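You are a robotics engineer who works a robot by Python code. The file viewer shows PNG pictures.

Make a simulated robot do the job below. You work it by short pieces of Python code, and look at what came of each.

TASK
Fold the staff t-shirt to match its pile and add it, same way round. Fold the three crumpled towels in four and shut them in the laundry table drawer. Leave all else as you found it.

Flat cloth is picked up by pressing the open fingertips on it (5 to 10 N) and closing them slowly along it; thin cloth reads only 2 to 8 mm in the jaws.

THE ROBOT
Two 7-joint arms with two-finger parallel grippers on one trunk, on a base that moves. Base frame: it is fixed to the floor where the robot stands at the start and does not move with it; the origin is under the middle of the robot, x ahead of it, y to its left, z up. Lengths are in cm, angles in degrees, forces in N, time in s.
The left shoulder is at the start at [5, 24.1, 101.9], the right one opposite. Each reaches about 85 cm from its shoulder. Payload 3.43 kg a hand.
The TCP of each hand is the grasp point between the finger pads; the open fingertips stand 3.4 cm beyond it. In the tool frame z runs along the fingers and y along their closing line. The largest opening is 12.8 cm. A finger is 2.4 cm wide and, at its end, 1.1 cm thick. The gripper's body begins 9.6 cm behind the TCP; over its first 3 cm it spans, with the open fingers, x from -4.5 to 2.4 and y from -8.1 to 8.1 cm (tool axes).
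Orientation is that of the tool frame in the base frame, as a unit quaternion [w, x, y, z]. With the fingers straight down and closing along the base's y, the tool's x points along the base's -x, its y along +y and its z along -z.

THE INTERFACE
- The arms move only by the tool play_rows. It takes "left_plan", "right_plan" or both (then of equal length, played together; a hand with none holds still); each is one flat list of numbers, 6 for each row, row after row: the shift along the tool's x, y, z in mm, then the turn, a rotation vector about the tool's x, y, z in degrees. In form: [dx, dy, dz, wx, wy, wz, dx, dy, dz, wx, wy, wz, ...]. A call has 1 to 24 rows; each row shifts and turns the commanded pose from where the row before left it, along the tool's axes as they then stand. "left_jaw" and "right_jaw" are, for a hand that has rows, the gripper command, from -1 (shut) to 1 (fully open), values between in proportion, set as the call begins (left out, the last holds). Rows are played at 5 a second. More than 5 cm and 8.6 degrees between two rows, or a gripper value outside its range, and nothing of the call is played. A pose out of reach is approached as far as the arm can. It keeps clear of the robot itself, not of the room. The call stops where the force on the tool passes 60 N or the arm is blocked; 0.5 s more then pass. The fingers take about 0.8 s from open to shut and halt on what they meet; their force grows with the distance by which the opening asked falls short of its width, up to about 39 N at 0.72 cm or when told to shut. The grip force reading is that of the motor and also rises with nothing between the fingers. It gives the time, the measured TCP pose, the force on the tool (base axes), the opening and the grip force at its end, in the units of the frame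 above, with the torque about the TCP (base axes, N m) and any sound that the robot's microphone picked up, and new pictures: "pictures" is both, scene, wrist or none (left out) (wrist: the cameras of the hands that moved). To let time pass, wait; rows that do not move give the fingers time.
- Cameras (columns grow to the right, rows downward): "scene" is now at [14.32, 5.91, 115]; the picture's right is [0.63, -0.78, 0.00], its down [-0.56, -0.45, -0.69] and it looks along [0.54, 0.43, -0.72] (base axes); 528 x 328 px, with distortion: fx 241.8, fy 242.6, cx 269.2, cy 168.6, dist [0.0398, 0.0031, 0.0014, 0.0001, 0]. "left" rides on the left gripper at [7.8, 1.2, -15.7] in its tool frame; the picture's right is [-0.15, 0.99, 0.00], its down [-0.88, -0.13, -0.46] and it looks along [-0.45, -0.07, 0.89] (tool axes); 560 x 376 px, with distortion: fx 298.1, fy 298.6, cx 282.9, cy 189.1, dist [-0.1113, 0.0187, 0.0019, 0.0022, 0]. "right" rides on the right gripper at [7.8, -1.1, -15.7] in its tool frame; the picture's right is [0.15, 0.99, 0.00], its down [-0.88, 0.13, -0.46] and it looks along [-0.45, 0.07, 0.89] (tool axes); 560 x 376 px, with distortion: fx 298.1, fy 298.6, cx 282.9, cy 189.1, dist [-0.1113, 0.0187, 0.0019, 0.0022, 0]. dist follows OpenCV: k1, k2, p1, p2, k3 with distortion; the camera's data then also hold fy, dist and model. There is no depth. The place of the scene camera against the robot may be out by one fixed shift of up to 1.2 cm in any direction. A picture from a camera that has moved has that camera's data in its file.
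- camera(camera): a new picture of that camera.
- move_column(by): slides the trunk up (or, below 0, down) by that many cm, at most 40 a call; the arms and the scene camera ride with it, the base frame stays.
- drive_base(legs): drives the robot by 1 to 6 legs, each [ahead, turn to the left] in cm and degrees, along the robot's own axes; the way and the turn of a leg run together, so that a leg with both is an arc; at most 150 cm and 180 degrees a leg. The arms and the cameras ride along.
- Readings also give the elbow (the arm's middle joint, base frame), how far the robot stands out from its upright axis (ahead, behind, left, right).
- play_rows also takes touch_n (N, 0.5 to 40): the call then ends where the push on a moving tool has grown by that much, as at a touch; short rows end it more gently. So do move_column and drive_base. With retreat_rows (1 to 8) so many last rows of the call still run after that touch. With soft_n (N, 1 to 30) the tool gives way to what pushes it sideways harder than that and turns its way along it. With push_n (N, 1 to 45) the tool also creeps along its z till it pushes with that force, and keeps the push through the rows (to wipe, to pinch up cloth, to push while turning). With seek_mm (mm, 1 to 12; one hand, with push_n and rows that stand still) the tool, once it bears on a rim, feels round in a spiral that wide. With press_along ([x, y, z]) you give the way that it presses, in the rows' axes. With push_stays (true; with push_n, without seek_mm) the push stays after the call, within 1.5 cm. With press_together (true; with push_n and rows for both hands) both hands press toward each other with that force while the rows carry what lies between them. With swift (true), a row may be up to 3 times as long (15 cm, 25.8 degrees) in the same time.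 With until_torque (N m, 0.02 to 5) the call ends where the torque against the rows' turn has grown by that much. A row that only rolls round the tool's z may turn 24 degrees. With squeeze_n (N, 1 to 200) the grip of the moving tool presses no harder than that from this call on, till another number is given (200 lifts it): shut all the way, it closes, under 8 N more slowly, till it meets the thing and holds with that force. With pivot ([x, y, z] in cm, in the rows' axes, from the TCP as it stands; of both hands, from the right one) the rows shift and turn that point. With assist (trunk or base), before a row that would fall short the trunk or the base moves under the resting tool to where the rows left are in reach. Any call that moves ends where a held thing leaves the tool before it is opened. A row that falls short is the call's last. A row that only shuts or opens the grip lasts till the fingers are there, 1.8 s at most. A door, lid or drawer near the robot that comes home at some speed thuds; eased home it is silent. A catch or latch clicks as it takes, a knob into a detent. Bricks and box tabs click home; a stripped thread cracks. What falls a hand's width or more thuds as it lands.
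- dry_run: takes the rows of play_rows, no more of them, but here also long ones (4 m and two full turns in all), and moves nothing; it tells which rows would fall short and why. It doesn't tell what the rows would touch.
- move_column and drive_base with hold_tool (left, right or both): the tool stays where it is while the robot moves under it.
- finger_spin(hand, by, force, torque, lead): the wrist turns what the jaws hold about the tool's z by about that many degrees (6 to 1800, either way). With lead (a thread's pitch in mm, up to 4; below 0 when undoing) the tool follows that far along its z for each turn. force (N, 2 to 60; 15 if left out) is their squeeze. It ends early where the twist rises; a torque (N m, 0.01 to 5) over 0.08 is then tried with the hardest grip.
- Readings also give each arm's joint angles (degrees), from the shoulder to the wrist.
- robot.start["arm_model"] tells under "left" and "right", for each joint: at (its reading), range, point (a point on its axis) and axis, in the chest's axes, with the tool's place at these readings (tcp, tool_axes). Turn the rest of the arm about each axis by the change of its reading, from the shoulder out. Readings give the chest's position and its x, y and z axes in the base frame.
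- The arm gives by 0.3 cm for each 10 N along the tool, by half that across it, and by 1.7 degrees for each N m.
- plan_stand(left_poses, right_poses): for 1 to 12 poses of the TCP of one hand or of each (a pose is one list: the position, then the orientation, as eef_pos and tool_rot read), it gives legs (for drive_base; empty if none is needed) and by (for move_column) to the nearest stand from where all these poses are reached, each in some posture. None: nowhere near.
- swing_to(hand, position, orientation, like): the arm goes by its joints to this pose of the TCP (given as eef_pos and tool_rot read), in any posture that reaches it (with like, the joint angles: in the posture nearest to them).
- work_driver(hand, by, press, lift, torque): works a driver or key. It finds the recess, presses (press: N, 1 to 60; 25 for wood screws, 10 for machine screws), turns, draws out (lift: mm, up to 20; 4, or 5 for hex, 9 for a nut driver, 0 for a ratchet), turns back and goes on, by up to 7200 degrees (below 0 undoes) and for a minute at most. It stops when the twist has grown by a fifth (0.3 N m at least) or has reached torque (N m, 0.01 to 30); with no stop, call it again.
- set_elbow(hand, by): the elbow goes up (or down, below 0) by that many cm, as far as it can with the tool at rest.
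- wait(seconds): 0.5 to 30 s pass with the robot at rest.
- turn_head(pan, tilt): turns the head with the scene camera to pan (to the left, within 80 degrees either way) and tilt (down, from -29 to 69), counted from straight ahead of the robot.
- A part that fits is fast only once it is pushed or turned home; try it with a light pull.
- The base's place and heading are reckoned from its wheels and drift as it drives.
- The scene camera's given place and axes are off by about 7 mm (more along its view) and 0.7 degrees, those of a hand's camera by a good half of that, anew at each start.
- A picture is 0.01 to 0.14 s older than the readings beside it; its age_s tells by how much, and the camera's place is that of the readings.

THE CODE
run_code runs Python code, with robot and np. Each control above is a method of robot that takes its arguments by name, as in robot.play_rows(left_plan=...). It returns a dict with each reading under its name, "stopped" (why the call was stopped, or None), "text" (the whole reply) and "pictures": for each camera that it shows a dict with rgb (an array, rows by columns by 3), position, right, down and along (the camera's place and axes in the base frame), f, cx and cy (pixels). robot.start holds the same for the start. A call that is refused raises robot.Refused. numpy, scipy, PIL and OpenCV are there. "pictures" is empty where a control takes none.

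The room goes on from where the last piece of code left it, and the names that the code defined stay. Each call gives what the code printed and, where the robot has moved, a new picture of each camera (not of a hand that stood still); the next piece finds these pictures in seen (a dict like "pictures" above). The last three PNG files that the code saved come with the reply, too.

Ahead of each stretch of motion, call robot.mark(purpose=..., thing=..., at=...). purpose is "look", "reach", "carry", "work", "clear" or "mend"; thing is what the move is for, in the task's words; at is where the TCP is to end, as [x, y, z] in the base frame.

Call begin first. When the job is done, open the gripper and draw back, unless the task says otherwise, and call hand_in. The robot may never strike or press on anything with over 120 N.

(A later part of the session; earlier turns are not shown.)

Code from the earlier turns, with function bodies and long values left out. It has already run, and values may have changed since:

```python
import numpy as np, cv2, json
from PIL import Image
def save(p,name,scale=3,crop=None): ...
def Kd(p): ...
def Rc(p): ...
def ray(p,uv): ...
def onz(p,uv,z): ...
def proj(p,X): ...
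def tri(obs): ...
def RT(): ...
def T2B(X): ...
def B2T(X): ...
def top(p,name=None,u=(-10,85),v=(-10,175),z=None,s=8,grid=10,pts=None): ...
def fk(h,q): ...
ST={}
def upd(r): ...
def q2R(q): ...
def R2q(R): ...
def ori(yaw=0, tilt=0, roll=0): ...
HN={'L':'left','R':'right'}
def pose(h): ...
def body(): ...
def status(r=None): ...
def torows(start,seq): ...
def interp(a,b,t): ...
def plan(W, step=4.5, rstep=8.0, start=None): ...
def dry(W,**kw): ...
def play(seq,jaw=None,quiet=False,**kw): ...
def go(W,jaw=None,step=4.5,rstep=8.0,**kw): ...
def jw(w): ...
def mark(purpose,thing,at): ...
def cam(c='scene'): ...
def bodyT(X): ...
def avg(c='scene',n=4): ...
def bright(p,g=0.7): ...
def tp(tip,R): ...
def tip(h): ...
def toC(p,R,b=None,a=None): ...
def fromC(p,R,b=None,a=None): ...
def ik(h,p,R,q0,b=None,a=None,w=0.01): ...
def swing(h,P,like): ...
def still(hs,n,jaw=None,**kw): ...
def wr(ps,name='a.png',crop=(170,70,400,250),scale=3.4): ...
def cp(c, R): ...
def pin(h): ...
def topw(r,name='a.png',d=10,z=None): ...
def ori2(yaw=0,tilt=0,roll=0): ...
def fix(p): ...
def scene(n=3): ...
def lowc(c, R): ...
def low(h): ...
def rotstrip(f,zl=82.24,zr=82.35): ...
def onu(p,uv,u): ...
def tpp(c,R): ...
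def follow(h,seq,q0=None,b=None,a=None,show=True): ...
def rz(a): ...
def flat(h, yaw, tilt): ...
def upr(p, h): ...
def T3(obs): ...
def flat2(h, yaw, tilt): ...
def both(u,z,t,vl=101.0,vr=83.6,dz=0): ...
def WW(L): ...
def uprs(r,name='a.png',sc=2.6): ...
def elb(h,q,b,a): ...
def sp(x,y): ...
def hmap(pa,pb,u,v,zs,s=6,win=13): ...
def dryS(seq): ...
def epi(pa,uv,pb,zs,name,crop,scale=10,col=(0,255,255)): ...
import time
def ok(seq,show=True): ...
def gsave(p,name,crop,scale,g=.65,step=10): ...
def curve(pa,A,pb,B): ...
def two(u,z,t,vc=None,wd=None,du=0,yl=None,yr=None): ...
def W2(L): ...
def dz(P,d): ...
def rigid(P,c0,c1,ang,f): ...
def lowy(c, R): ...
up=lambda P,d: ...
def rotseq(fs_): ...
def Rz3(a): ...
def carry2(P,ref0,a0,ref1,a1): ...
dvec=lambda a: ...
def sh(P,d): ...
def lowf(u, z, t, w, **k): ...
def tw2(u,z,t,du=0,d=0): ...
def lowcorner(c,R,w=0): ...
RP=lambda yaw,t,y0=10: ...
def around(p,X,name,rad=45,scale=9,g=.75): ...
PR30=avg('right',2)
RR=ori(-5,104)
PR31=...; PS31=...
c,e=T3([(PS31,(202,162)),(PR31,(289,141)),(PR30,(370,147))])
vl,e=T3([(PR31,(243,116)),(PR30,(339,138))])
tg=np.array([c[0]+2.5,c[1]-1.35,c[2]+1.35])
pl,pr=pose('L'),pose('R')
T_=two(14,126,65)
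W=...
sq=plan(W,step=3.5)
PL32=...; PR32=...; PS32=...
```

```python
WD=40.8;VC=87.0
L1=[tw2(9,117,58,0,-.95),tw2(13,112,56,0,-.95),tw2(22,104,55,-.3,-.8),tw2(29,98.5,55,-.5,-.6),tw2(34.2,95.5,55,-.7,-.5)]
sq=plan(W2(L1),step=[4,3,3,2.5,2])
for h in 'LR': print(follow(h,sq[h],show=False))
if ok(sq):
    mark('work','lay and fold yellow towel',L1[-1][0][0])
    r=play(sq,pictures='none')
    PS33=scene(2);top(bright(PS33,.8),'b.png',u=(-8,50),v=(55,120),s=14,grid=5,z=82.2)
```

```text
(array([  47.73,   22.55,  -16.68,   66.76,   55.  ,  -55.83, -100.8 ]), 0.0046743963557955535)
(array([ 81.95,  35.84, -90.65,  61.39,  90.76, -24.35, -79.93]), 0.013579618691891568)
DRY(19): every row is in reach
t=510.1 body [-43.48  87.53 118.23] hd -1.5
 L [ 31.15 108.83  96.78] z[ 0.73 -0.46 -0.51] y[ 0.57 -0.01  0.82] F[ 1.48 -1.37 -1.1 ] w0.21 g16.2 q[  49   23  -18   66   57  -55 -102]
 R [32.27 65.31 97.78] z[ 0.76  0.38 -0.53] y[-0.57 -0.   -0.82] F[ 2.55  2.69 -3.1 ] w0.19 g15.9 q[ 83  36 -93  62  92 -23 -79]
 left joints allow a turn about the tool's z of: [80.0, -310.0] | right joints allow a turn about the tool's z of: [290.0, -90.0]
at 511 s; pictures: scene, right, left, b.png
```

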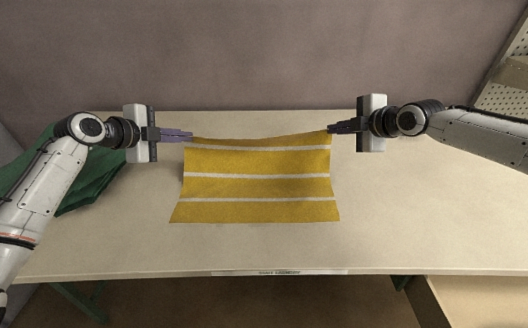

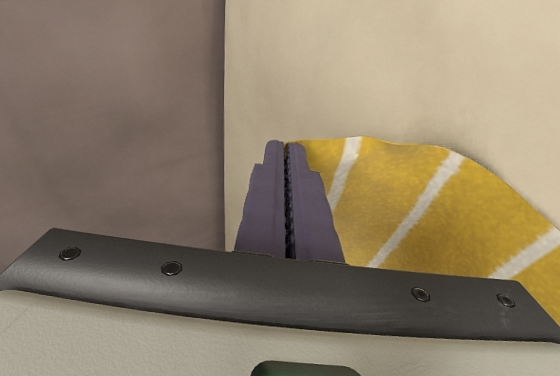

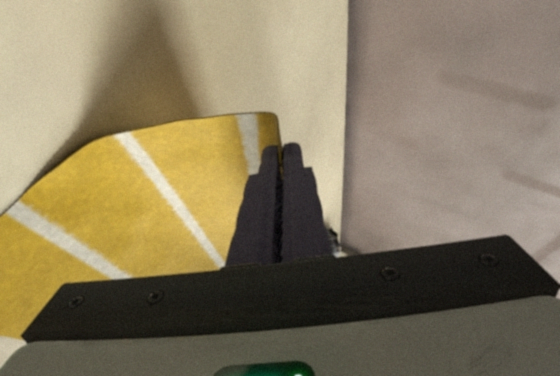

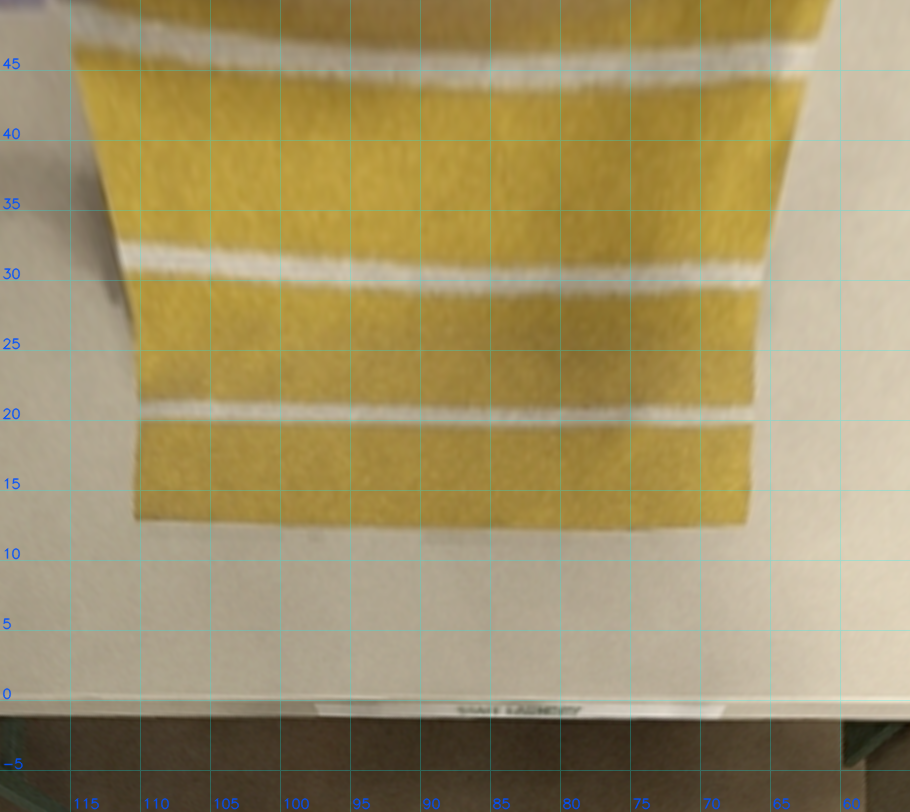

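```python
VC=87.8;WD=41.0
L2=[tw2(28.5,96.3,51,0,-.7),tw2(22.5,91.5,45,.8,-.3),tw2(17.0,86.2,40,1.25,0)]
sq=plan(W2(L2),step=2.5)
if ok(sq):
    r=play(sq,pictures='none')
    PS34=scene(2);PL34=avg('left',2);PR34=avg('right',2)
    top(bright(PS34,.8),'a.png',u=(5,35),v=(58,118),s=18,grid=5,z=82.3)
    Image.fromarray(np.hstack([top(bright(PL34,.8),None,u=(8,32),v=(100,116),s=30,grid=2,z=82.4),top(bright(PR34,.8),None,u=(8,32),v=(60,76),s=30,grid=2,z=82.4)])).save('b.png')
```

```text
DRY(11): every row is in reach
t=513.4 body [-43.47  87.52 118.04] hd -1.5
 L [ 16.22 109.85  88.56] z[ 0.57 -0.45 -0.69] y[0.77 0.   0.64] F[ 3.84 -1.84 -0.2 ] w0.21 g16.7 q[ 25  34 -14  96  56 -68 -83]
 R [13.71 66.03 88.64] z[ 0.59  0.38 -0.71] y[-0.77  0.   -0.64] F[ 3.36  2.25 -2.7 ] w0.19 g15.9 q[  83   57 -104  103   60  -30  -37]
 left joints allow a turn about the tool's z of: [100.0, -250.0] | right joints allow a turn about the tool's z of: [290.0, -190.0]
at 514 s; pictures: scene, right, left, a.png, b.png
```

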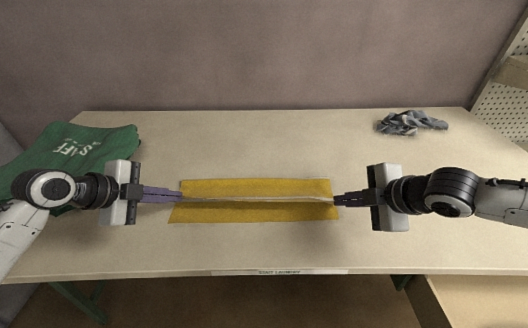

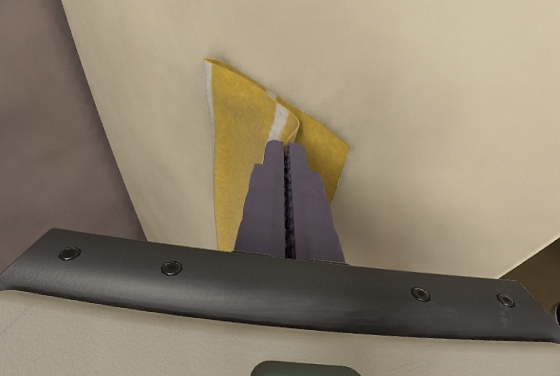

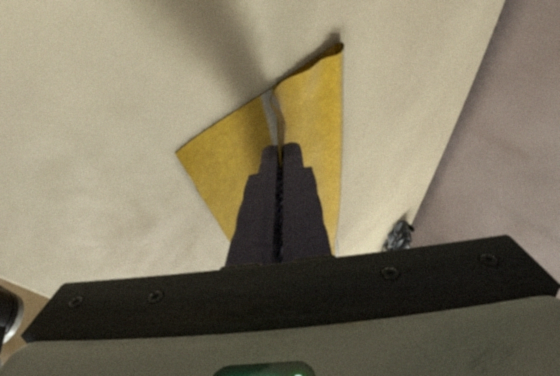

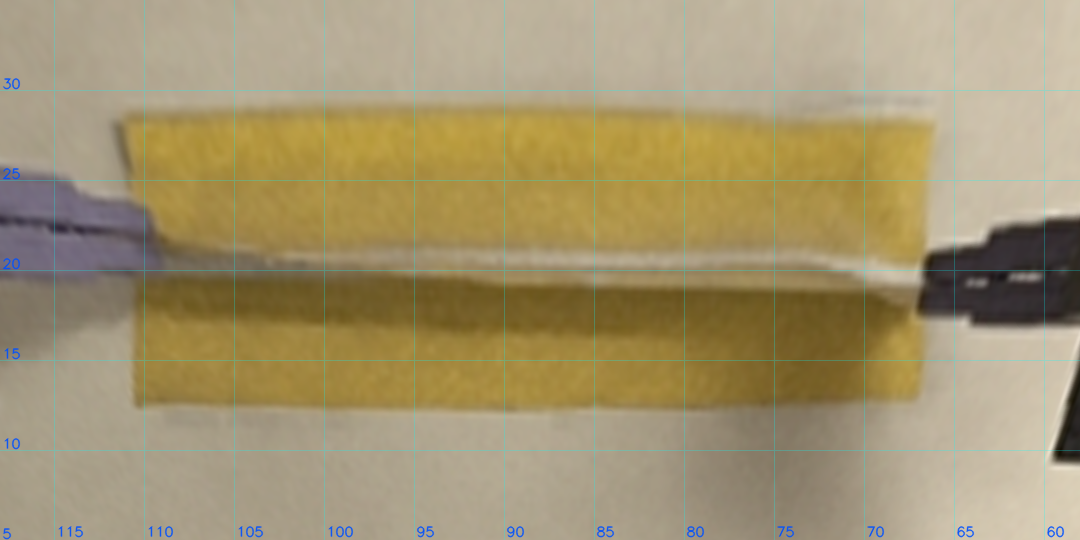

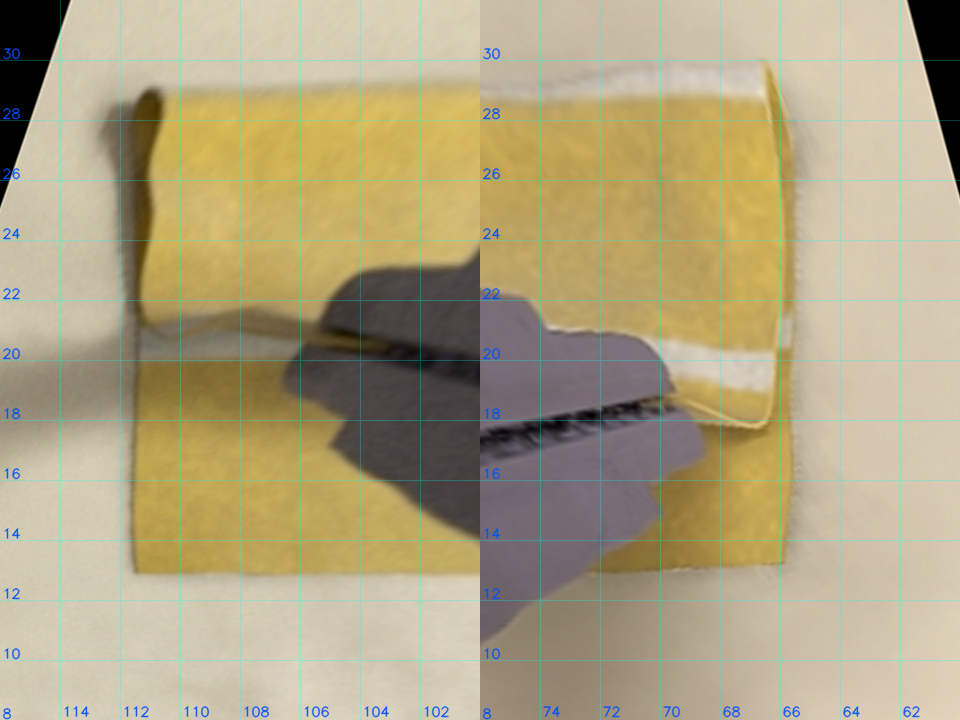

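```python
E2=tw2(15.4,84.7,42,1.05,0)
r=go(W2([E2]),step=1.0,pictures='none',quiet=True)
mark('clear','yellow towel',E2[0][0]+[-3,2,4])
r=still('LR',3,jaw=jw(1.6),squeeze_n=200,pictures='none')
Wc={h:[(pose(h)[0]-5*pose(h)[1][:,2]+[0,0,.8],None)] for h in 'LR'}
r=go(Wc,step=2.0,pictures='none')
PS35=scene(2);PL35=avg('left',2);PR35=avg('right',2)
top(bright(PS35,.8),'a.png',u=(-3,35),v=(58,118),s=18,grid=5,z=82.3)
Image.fromarray(np.hstack([top(bright(PL35,.8),None,u=(8,32),v=(100,116),s=30,grid=2,z=82.4),top(bright(PR35,.8),None,u=(8,32),v=(60,76),s=30,grid=2,z=82.4)])).save('b.png')
```

```text
t=516.5 body [-43.48  87.53 118.04] hd -1.5
 L [ 14.44 109.89  86.97] z[ 0.6  -0.45 -0.66] y[0.74 0.   0.67] F[ 3.61 -0.84 -1.3 ] w1.61 g0.0 q[ 19  35 -12 100  55 -63 -84]
 R [12.29 66.02 87.05] z[ 0.63  0.38 -0.68] y[-0.74 -0.   -0.68] F[ 2.66  3.08 -3.4 ] w1.59 g0.1 q[  77   59 -102  106   48  -28  -29]
 left joints allow a turn about the tool's z of: [100.0, -240.0] | right joints allow a turn about the tool's z of: [290.0, -200.0]
t=517.7 body [-43.47  87.52 118.17] hd -1.5
 L [ 11.48 112.08  91.06] z[ 0.6  -0.45 -0.66] y[0.74 0.   0.67] F[ 3.12 -0.38 -0.6 ] w1.61 g0.1 q[ 15  40  -6 108  59 -68 -81]
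 R [ 9.12 64.13 91.28] z[ 0.63  0.38 -0.68] y[-0.74 -0.   -0.68] F[ 2.09  3.25 -3.4 ] w1.59 g0.1 q[  82   67 -102  116   53  -31  -33]
 left joints allow a turn about the tool's z of: [100.0, -260.0] | right joints allow a turn about the tool's z of: [220.0, -180.0]
at 518 s; pictures: scene, right, left, a.png, b.png
```

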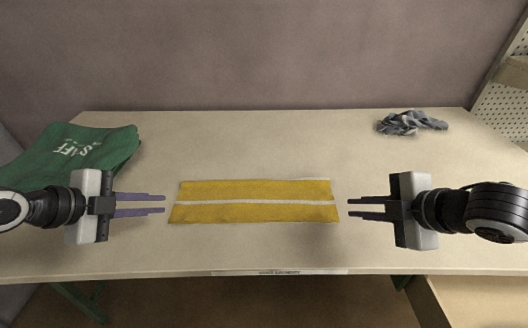

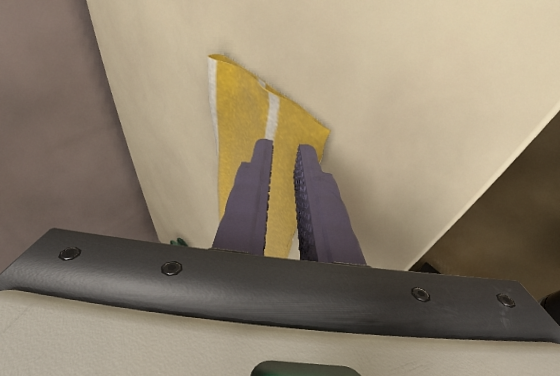

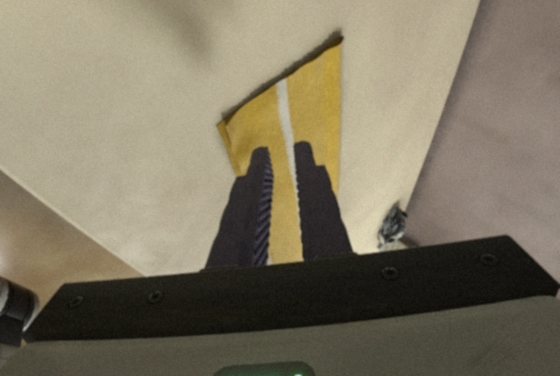

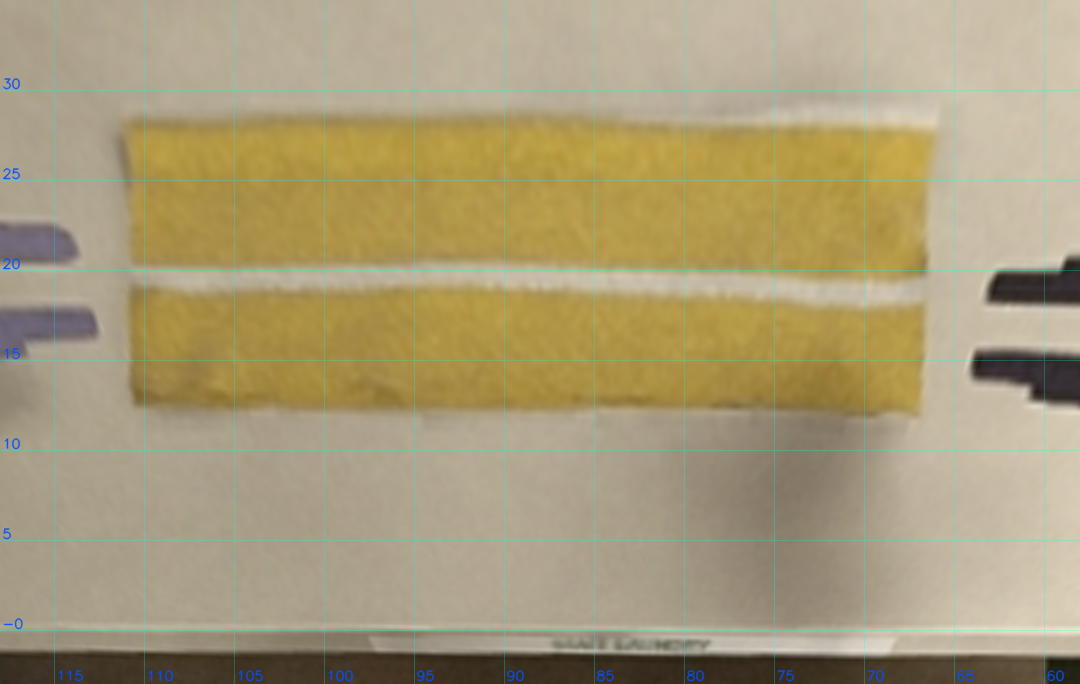

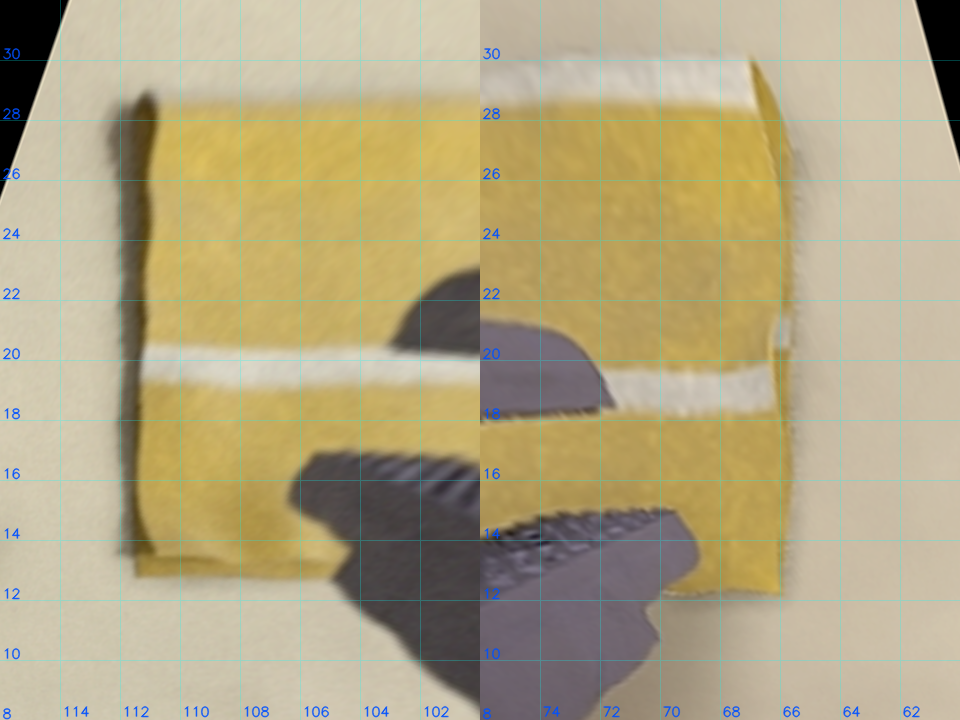

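```python
c0=np.array([20.4,88.7]);c1=np.array([19.4,88.5]);ANG=-89.5
RRp=ori(90,25);RLp=flat('L',55,43)
SR=lowc([20.0,75.2,82.28],RRp);SL=lowy([20.4,101.7,82.1],RLp)
app={'R':[(np.array([14,69,92.]),interp(pose('R'),SR,.5)[1]),up(SR,2.0),up(SR,.8)],'L':[(np.array([15,106,93.]),interp(pose('L'),SL,.5)[1]),up(SL,2.0),up(SL,.8)]}
fs=np.linspace(0,1,17)[1:]
rot={'L':[rigid(SL,c0,c1,ANG,f) for f in fs],'R':[rigid(SR,c0,c1,ANG,f) for f in fs]}
sa=plan(app)
full={h:sa[h]+rot[h] for h in 'LR'}
for h in 'LR':
    q,w=follow(h,sa[h],show=False);print(h,q.round(),w);q,w=follow(h,rot[h],q0=q,show=False);print(h,q.round(),w)
if ok(full):
    mark('reach','yellow towel',SR[0])
    r=play(sa,jaw={'R':jw(5),'L':-1},pictures='none')
    r=go({'L':[SL],'R':[SR]},step=.4,pictures='none')
    print(low('R'),tip('L')-1.1*pose('L')[1][:,1])
```

```text
L [  50.   -9.  -37.   55.  -21. -100.   -6.] 0.012351924936163858
L [  60.   -1.  -36.   36.   41.  -48. -106.] 0.01385635874216975
R [ 81.  12. -92.  30. 113. -74. -79.] 0.03405006300694303
R [  82.    9. -102.   95.   56.  -77.   91.] 0.021907212028165122
DRY(27): every row is in reach
t=520.5 body [-43.48  87.53 118.17] hd -1.5
 L [ 19.55 100.49  86.11] z[ 0.39  0.56 -0.73] y[0.42 0.6  0.68] F[ 2.56  0.92 -0.2 ] w0.00 g29.7 q[  50   -8  -39   55  -19 -100   -5]
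 R [20.05 74.65 86.51] z[-0.01  0.42 -0.91] y[-1.   -0.    0.01] F[ 1.39  0.85 -0.7 ] w4.99 g0.1 q[ 81  11 -92  29 113 -74 -79]
 left joints allow a turn about the tool's z of: [190.0, -70.0] | right joints allow a turn about the tool's z of: [250.0, -90.0]
t=521.5 body [-43.47  87.52 118.18] hd -1.5
 L [ 19.48 100.41  85.42] z[ 0.39  0.56 -0.73] y[0.43 0.6  0.68] F[3.23 1.46 0.7 ] w0.00 g29.3 q[ 50  -8 -39  54 -19 -99  -5]
 R [20.04 74.71 85.81] z[ 0.    0.42 -0.91] y[-1.    0.01 -0.  ] F[1.96 1.72 1.  ] w4.99 g0.0 q[ 80  12 -92  30 113 -73 -79]
 left joints allow a turn about the tool's z of: [190.0, -70.0] | right joints allow a turn about the tool's z of: [250.0, -90.0]
[20.05 75.24 82.31] [ 20.34 101.65  82.18]
at 521 s; pictures: scene, right, left
```

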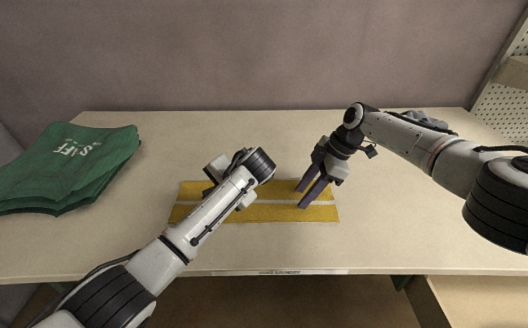

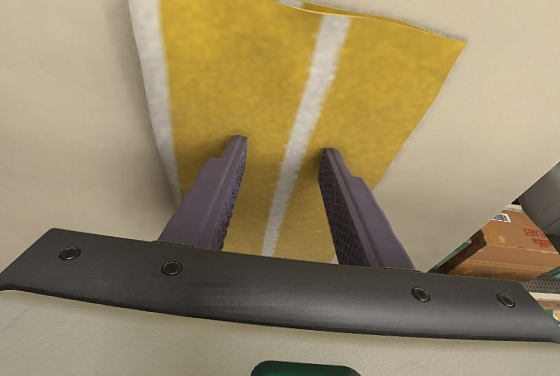

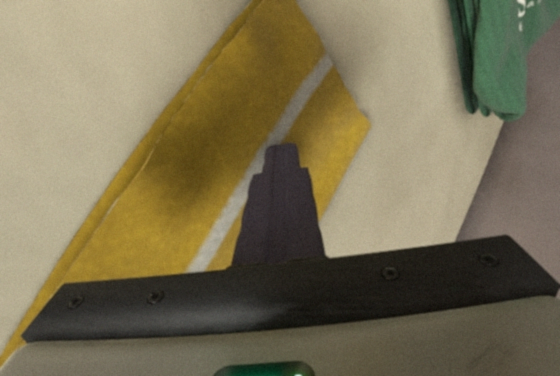

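```python
f0={h:ST[HN[h]+'_ft_force'][2] for h in 'LR'}
r=go({'L':[sh(pose('L'),[0,0,-.25])],'R':[sh(pose('R'),[0,0,-.2])]},step=.2,pictures='none')
df={h:ST[HN[h]+'_ft_force'][2]-f0[h] for h in 'LR'};print(df)
if min(df.values())>1.5:
    SL2,SR2=pose('L'),pose('R')
    mark('work','swivel yellow towel',rigid(SR2,c0,c1,ANG,1)[0])
    r=play({'L':[rigid(SL2,c0,c1,ANG,f) for f in fs[:8]],'R':[rigid(SR2,c0,c1,ANG,f) for f in fs[:8]]},pictures='none')
    PS36=scene(2);save(bright(PS36,.8),'a.png',4,crop=(110,100,420,300))
```

```text
t=522.1 body [-43.48  87.52 118.19] hd -1.5
 L [ 19.46 100.4   85.4 ] z[ 0.39  0.56 -0.73] y[0.43 0.59 0.68] F[1.94 0.58 3.5 ] w0.00 g29.6 q[ 50  -8 -39  54 -19 -98  -5]
 R [20.02 74.68 85.75] z[ 0.01  0.42 -0.91] y[-1.    0.01 -0.  ] F[2.35 2.34 3.8 ] w4.99 g0.0 q[ 80  12 -92  29 113 -73 -79]
 left joints allow a turn about the tool's z of: [190.0, -70.0] | right joints allow a turn about the tool's z of: [250.0, -90.0]
{'L': 2.8, 'R': 2.8}
t=524.2 body [-43.48  87.53 117.9 ] hd -1.5
 L [27.44 97.64 85.4 ] z[ 0.67  0.13 -0.73] y[0.72 0.13 0.69] F[0.37 2.7  1.9 ] w0.00 g29.5 q[ 49   3 -41  61   0 -70 -42]
 R [ 9.74 78.84 85.76] z[ 0.31  0.3  -0.9 ] y[-0.7   0.71 -0.  ] F[2.71 1.09 1.7 ] w4.99 g0.0 q[  93   31 -114   96   79  -44   25]
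 left joints allow a turn about the tool's z of: [170.0, -130.0] | right joints allow a turn about the tool's z of: [150.0, -190.0]
at 524 s; pictures: scene, right, left, a.png
```

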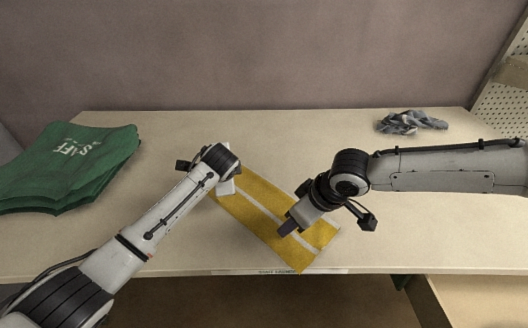

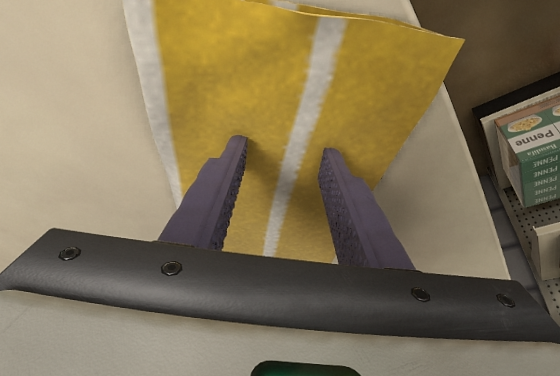

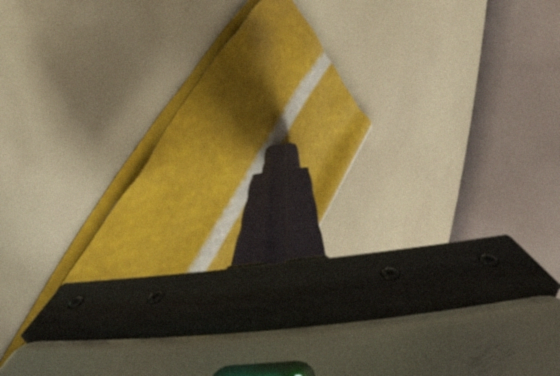

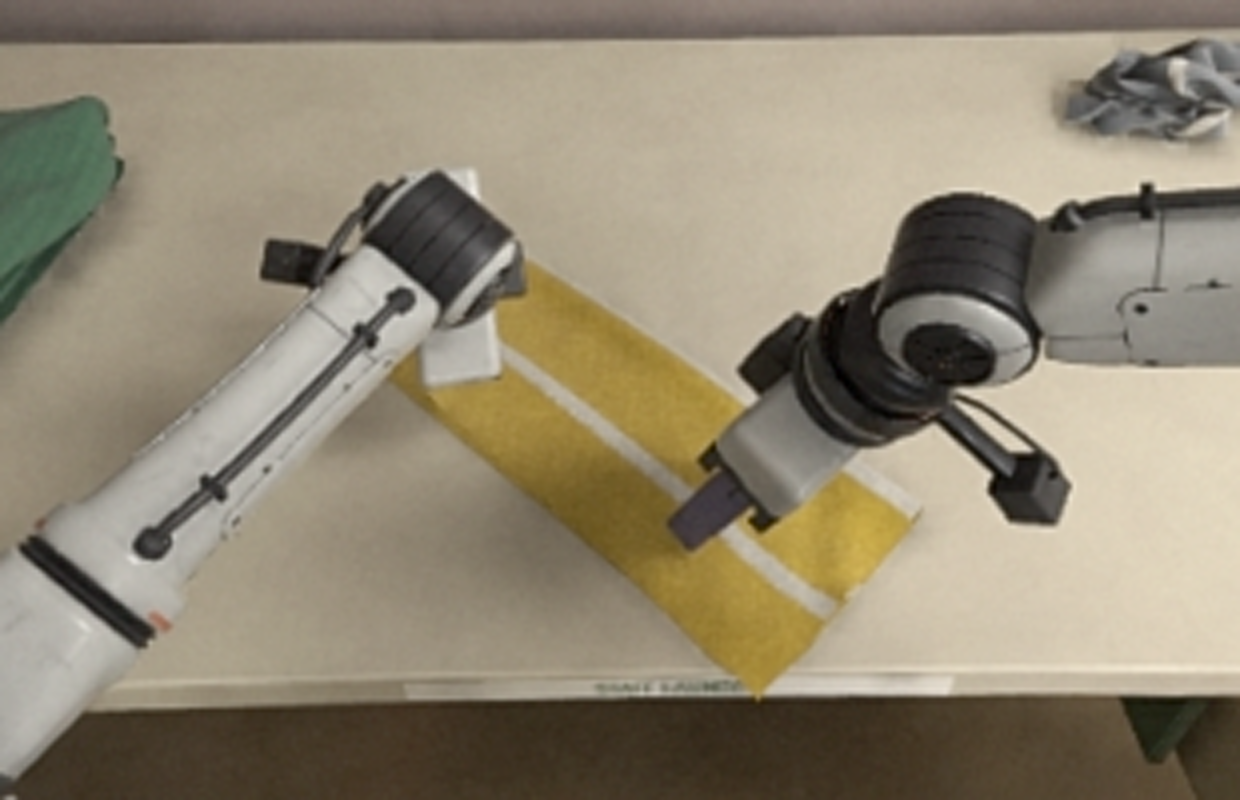

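```python
r=play({'L':[rigid(SL2,c0,c1,ANG,f) for f in fs[8:]],'R':[rigid(SR2,c0,c1,ANG,f) for f in fs[8:]]},pictures='none')
PS36=scene(2);PR36=avg('right',2)
kw=dict(u=(-8,12),v=(73,103),s=24,grid=2,z=82.2)
Image.fromarray(np.hstack([top(bright(p,.8),None,**kw) for p in (PS36,PR36)])).save('a.png')
```

```text
t=526.5 body [-43.48  87.52 118.08] hd -1.5
 L [31.14 89.52 85.4 ] z[ 0.56 -0.4  -0.73] y[ 0.6  -0.42  0.69] F[2.91 1.76 1.6 ] w0.00 g29.9 q[  61    0  -38   35   45  -48 -108]
 R [ 5.24 88.75 85.76] z[ 0.43 -0.   -0.91] y[-0.01  1.   -0.  ] F[2.25 1.64 1.1 ] w4.98 g0.2 q[  89    7 -109   95   61  -72   95]
 left joints allow a turn about the tool's z of: [70.0, -300.0] | right joints allow a turn about the tool's z of: [130.0, -270.0]
at 526 s; pictures: scene, right, left, a.png
```

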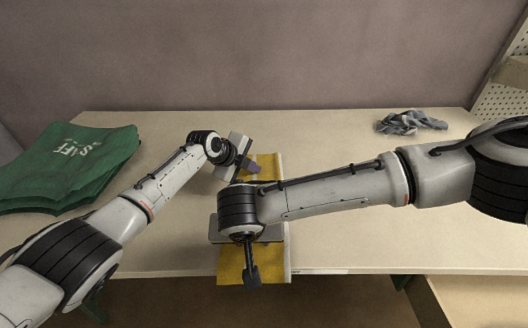

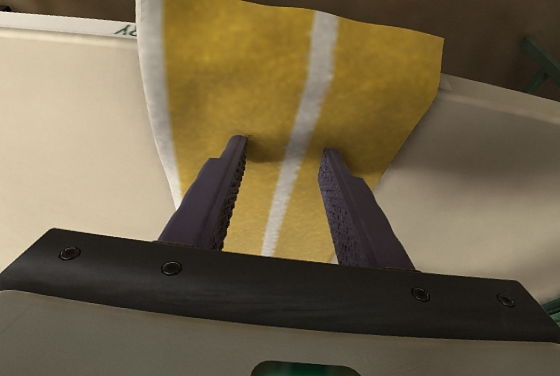

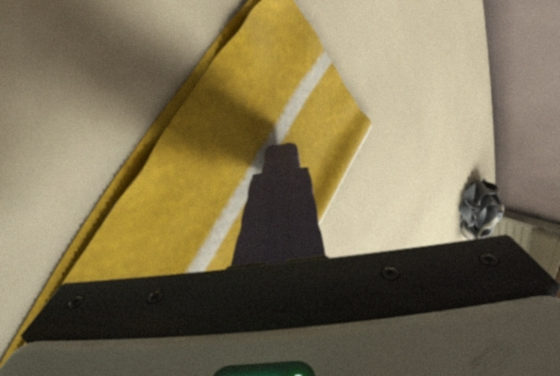

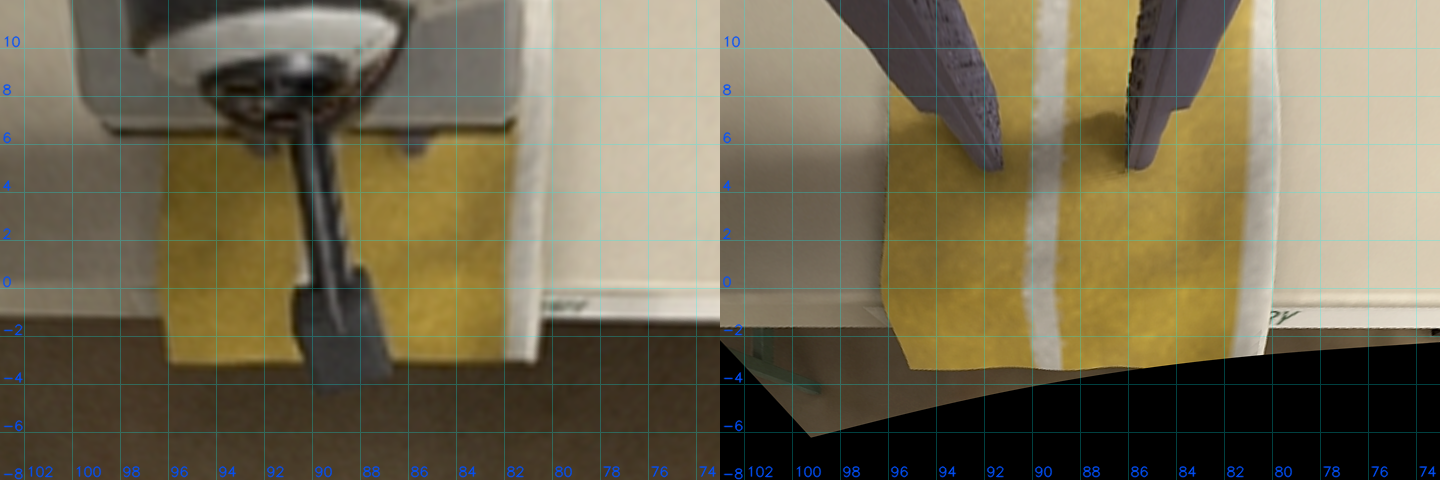

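```python
PLc,PRc=pose('L'),pose('R')
r=go({'L':[sh(PLc,[.4,0,0])],'R':[sh(PRc,[.4,0,0])]},pictures='none',quiet=True)
PLc,PRc=pose('L'),pose('R')
W={'R':[(PRc[0]+[-.5,-.5,3.5],None),tp([7,75,90],flat2('R',30,45))],
   'L':[(PLc[0]+[-.5,.5,3.5],None),tp([7,101,90],flat2('L',-30,52))]}
sq=plan(W)
for h in 'LR': print(follow(h,sq[h],show=False))
if ok(sq):
    mark('reach','near corners of yellow towel',[-4,95,83])
    r=play(sq,jaw={'L':jw(4.4),'R':jw(4.4)},quiet=True,pictures='none')
    r=upd(robot.drive_base(legs=[[-7,0]]));status(r)
    PS37=scene(2)
    top(bright(PS37,.8),'a.png',u=(-8,47),v=(70,105),s=14,grid=5,z=82.3)
    YL_=-18;YR_=18;VC=88.3;WD=12.8;w=4.4
    Wt={'L':[tp([-4.5,99,87],flat2('L',-26,72)),lowf(-3.8,78.7,95,w,wd=15)[0]],'R':[tp([-4.5,77.5,87],flat2('R',26,72)),lowf(-3.8,78.7,95,w,wd=15)[1]]}
    sq=plan(Wt,step=3.5)
    for h in 'LR': print(follow(h,sq[h],show=False))
    if ok(sq):
        r=play(sq,pictures='none')
        PS38=scene(2);PR38=avg('right',2);PL38=avg('left',2)
        gsave(PL38,'b.png',(200,60,400,260),4.5);gsave(PR38,'c.png',(190,60,390,260),4.5)
```

```text
(array([  1.77,  37.98, -13.05, 128.92,  41.22, -56.46, -68.19]), 0.013002738631357025)
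(array([ 113.57,   49.15, -143.83,  124.84,    2.06,  -23.84,   35.57]), 0.004484273816111757)
DRY(14): every row is in reach
t=531.8 body [-50.22  87.41 118.14] hd -1.6
 L [ -2.07 102.94  91.78] z[ 0.68 -0.5  -0.54] y[ 0.62 -0.01  0.78] F[ 3.  -1.5 -1.7] w4.38 g0.1 q[  3  40 -14 128  43 -56 -68]
 R [-1.82 73.48 92.  ] z[ 0.61  0.5  -0.62] y[-0.71 -0.01 -0.7 ] F[ 2.41  3.99 -3.4 ] w4.39 g0.1 q[ 103   55 -130  124   18  -26   13]
(array([-25.63,   3.78, -15.8 ,  98.54,  -2.37,  21.85, -92.76]), 0.008371928025309087)
(array([  44.99,   28.79, -121.09,   96.25,  -67.55,  -84.99,   35.1 ]), 0.017420849952553222)
DRY(8): every row is in reach
t=534.4 body [-50.26  87.41 118.13] hd -1.6
 L [-7.26 96.8  80.62] z[ 0.95 -0.31  0.08] y[-0.09 -0.    1.  ] F[ 2.7 -1.1 -0.7] w4.38 g0.0 q[ -24    8  -20   98   11   22 -104]
 R [-7.21 79.76 80.61] z[0.95 0.31 0.09] y[ 0.09  0.   -1.  ] F[ 2.47  5.63 -5.8 ] w4.39 g0.1 q[  42   30 -118   96  -70  -83   34]
 left joints allow a turn about the tool's z of: [0.0, -320.0] | right joints allow a turn about the tool's z of: [140.0, -210.0]
at 534 s; pictures: scene, right, left, a.png, b.png, c.png
```

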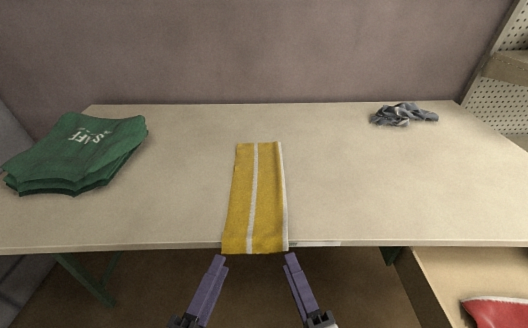

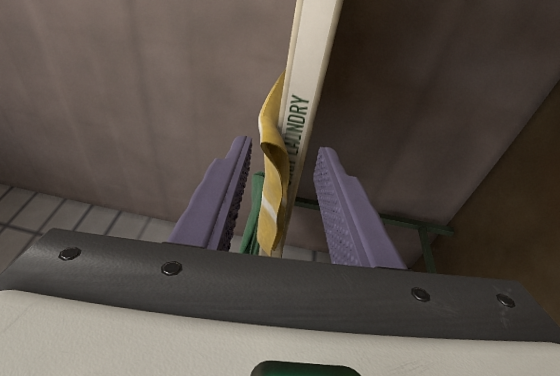

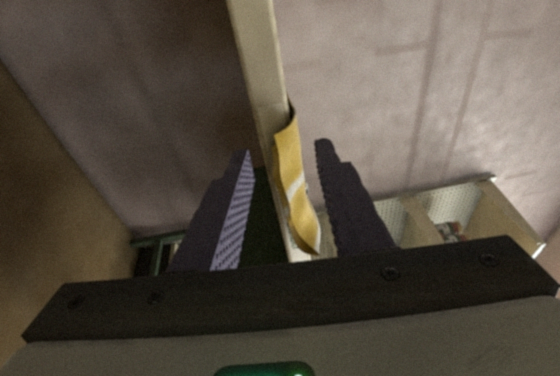

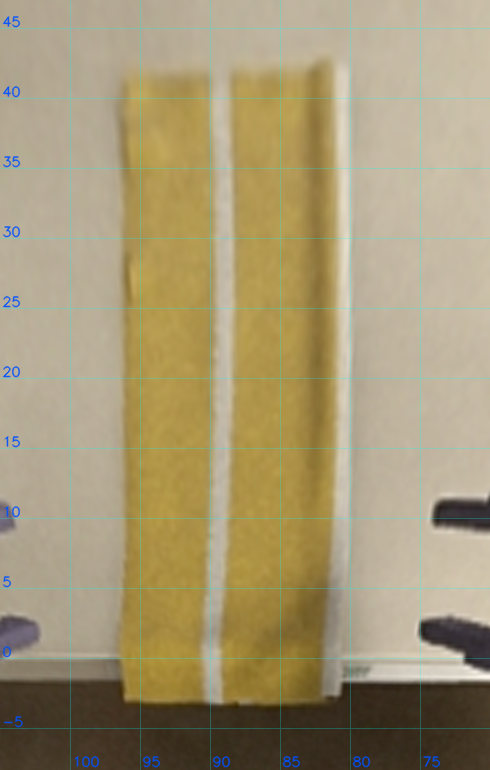

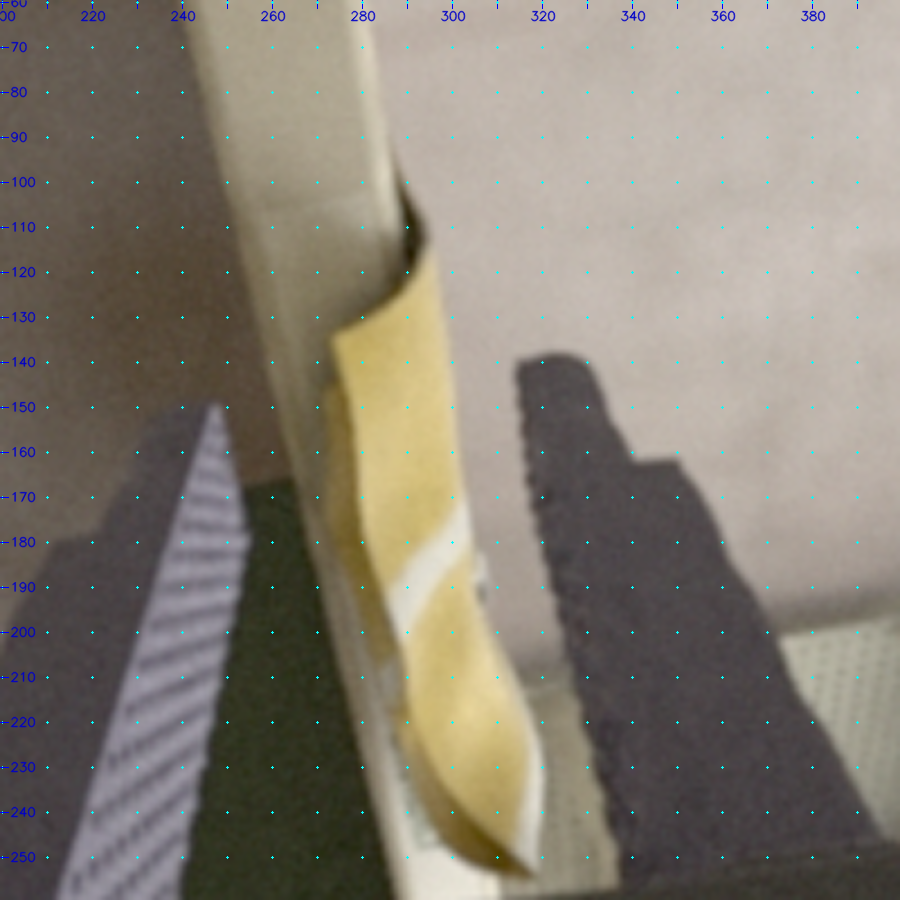

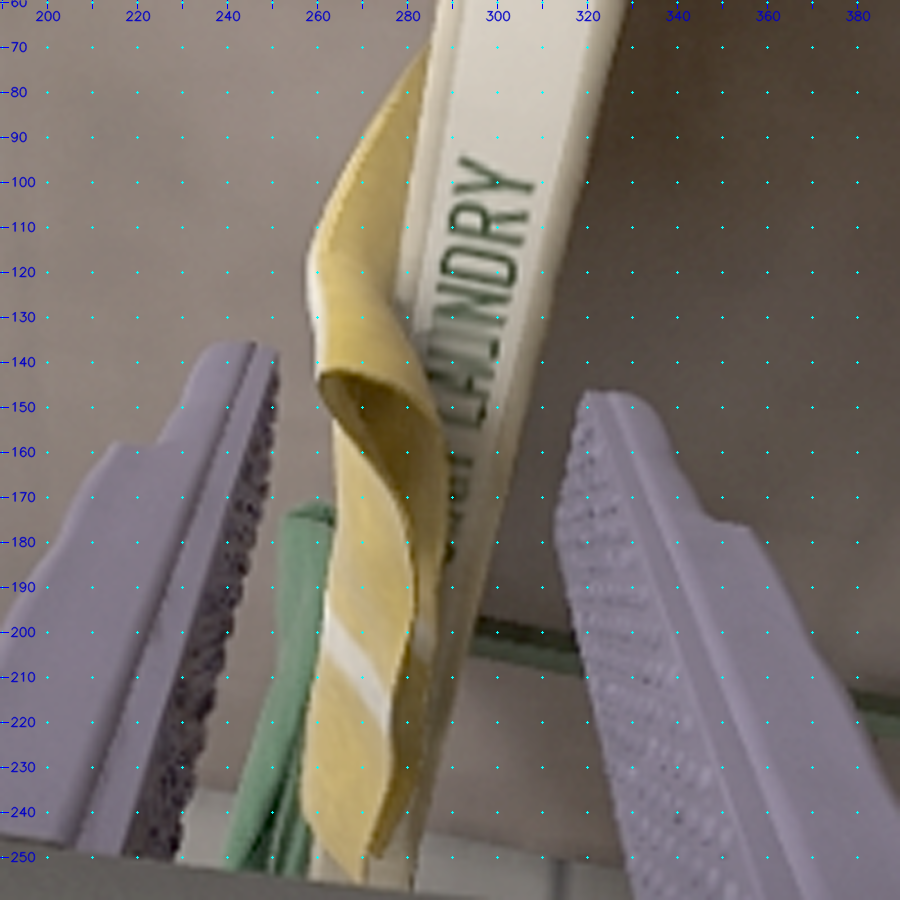

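```python
VC=88.25;WD=12.9
r=go(W2([lowf(-0.65,79.2,95,w)]),step=1.3,pictures='none',quiet=True)
r=go(W2([lowf(-0.65,81.0,95,w),lowf(-0.65,82.2,92,w)]),step=0.6,touch_n=8,pictures='wrist');pb=r['pictures']
wr([pb['left'],pb['right']],'b.png',crop=(200,70,380,230),scale=4)
PS19=scene(2);gsave(PS19,'a.png',(195,200,315,280),8)
```

```text
t=537.6 body [-50.26  87.42 118.16] hd -1.6
 L [-3.97 95.76 84.25] z[ 0.95 -0.31  0.03] y[-0.03  0.    1.  ] F[ 3.73 -0.77 -2.2 ] w4.38 g0.0 q[ -21    5  -19  105   20    8 -112]
 R [-3.93 80.8  84.24] z[0.95 0.3  0.03] y[ 0.03  0.   -1.  ] F[ 2.69  3.17 -7.1 ] w4.39 g0.0 q[  48   32 -114  103  -61  -78   30]
 left joints allow a turn about the tool's z of: [0.0, -330.0] | right joints allow a turn about the tool's z of: [150.0, -220.0]
at 538 s; pictures: scene, right, left, b.png, a.png
```

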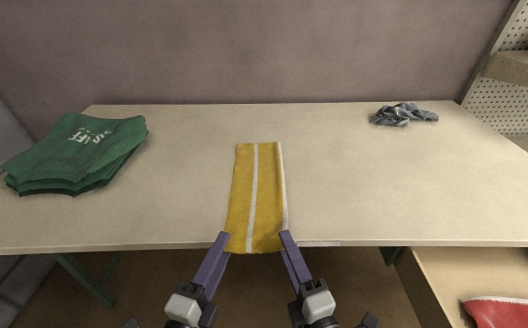

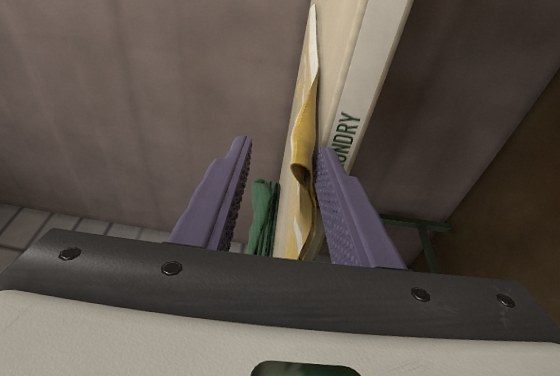

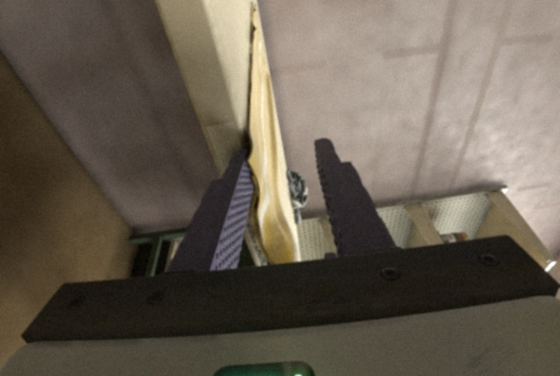

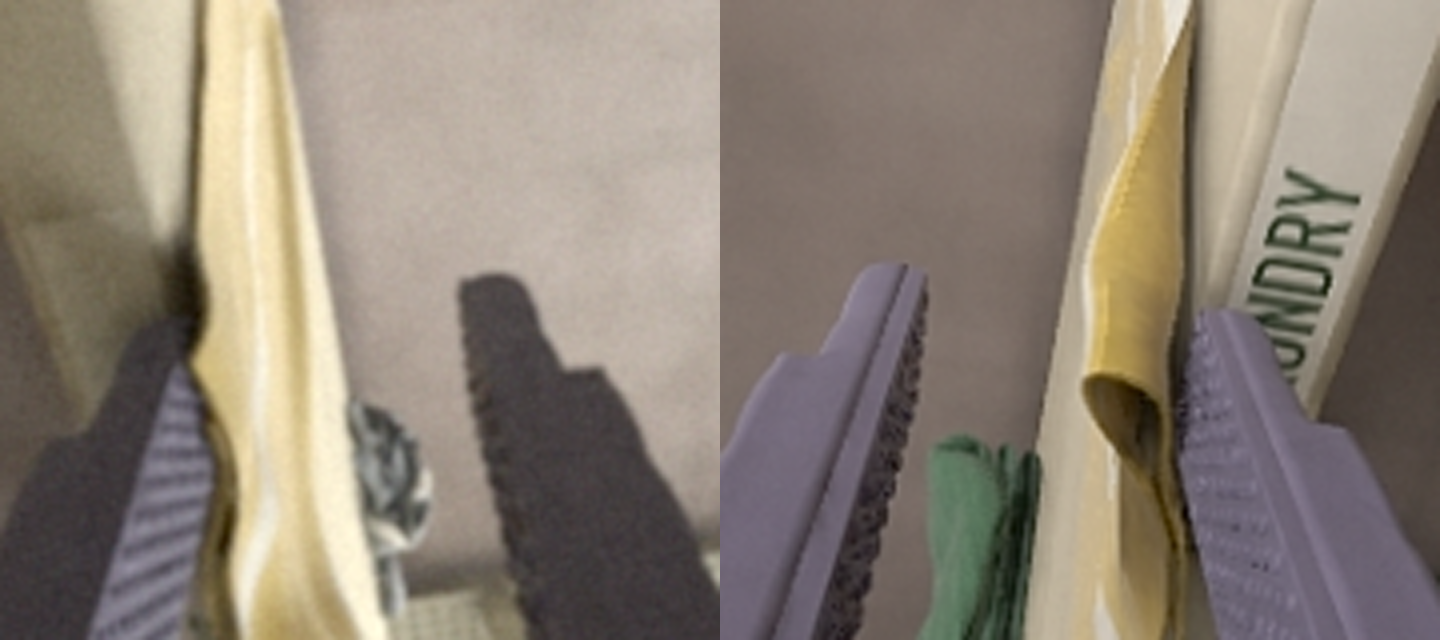

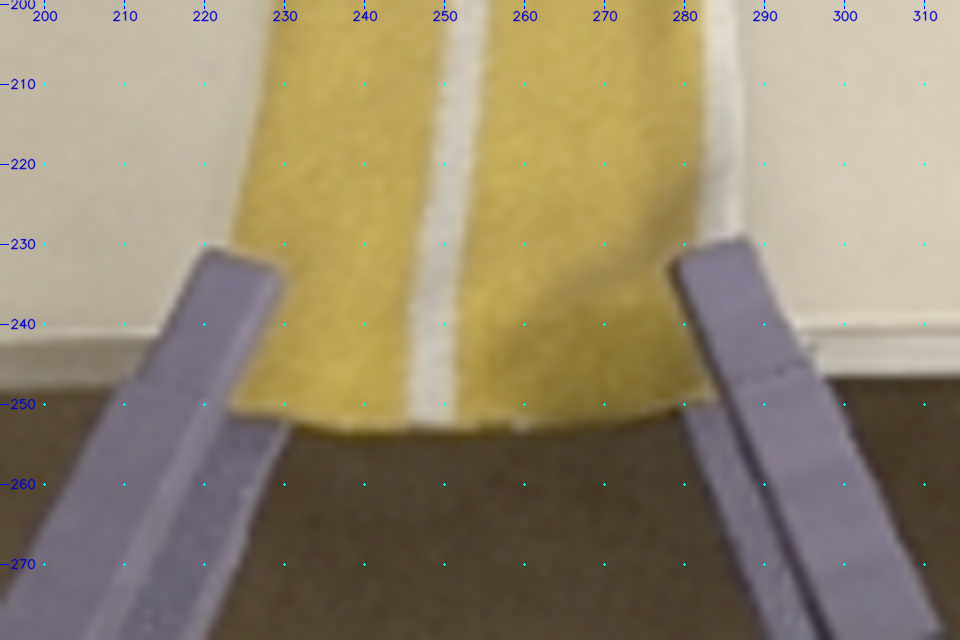

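```python
mark('work','second fold of yellow towel',[15,95,87])
pl,pr=pose('L'),pose('R');n=12
sq={h:[sh(pose(h),[0,0,-1.6*min(1,max(0,(i-1)/9))]) for i in range(1,n+1)] for h in 'LR'}
r=play(sq,jaw={'L':-1,'R':-1},squeeze_n=16,pictures='none')
if min(ST['left_grip_force'],ST['right_grip_force'])<8: r=still('LR',2,jaw=-1,pictures='none')
YL_=-20;YR_=20;WD=13.0
if min(ST['left_gripper_width'],ST['right_gripper_width'])>0.15:
    for LL in ([tw2(-1,92,74),tw2(-4,101,54),tw2(-6.3,110,44)],[tw2(-1,92,74),tw2(-3,102,56),tw2(-4.5,112,48)]):
        sq=plan(W2(LL),step=2.5)
        if ok(sq):
            r=play(sq,pictures='none')
            PS21=scene(2);PR21=avg('right',2);PL21=avg('left',2)
            kw=dict(u=(-8,30),v=(73,103),s=16,grid=5,z=82.3)
            Image.fromarray(np.hstack([top(bright(p,.8),None,**kw) for p in (PL21,PS21,PR21)])).save('b.png');break
```

```text
t=542.2 body [-50.26  87.42 118.08] hd -1.6
 L [-3.97 95.8  82.66] z[ 0.95 -0.31  0.03] y[-0.03  0.    1.  ] F[ 3.95 -1.46  0.1 ] w0.28 g14.2 q[ -20    7  -21  102   25   12 -116]
 R [-4.03 80.73 82.63] z[0.95 0.3  0.03] y[ 0.03  0.   -1.  ] F[ 1.96  5.68 -6.2 ] w1.28 g14.0 q[  47   31 -114  100  -62  -78   31]
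 left joints allow a turn about the tool's z of: [10.0, -320.0] | right joints allow a turn about the tool's z of: [150.0, -220.0]
DRY(14): left hand would fall short: row 7, 8, 9, 10, 11, 12, 13, 14 (row 7: joint 5, 7 at its end (1 is at the shoulder); short by 1.4 cm and 3.0 degrees; another posture of the arm reaches the last pose; with assist the robot looks for a place from which the rows are in reach)
DRY(15): left hand would fall short: row 7, 8, 9, 10, 11, 12, 13, 14, 15 (row 7: joint 5 at its end (1 is at the shoulder); short by 1.5 cm and 3.0 degrees; another posture of the arm reaches the last pose; with assist the robot looks for a place from which the rows are in reach)
at 542 s; pictures: scene, right, left
```

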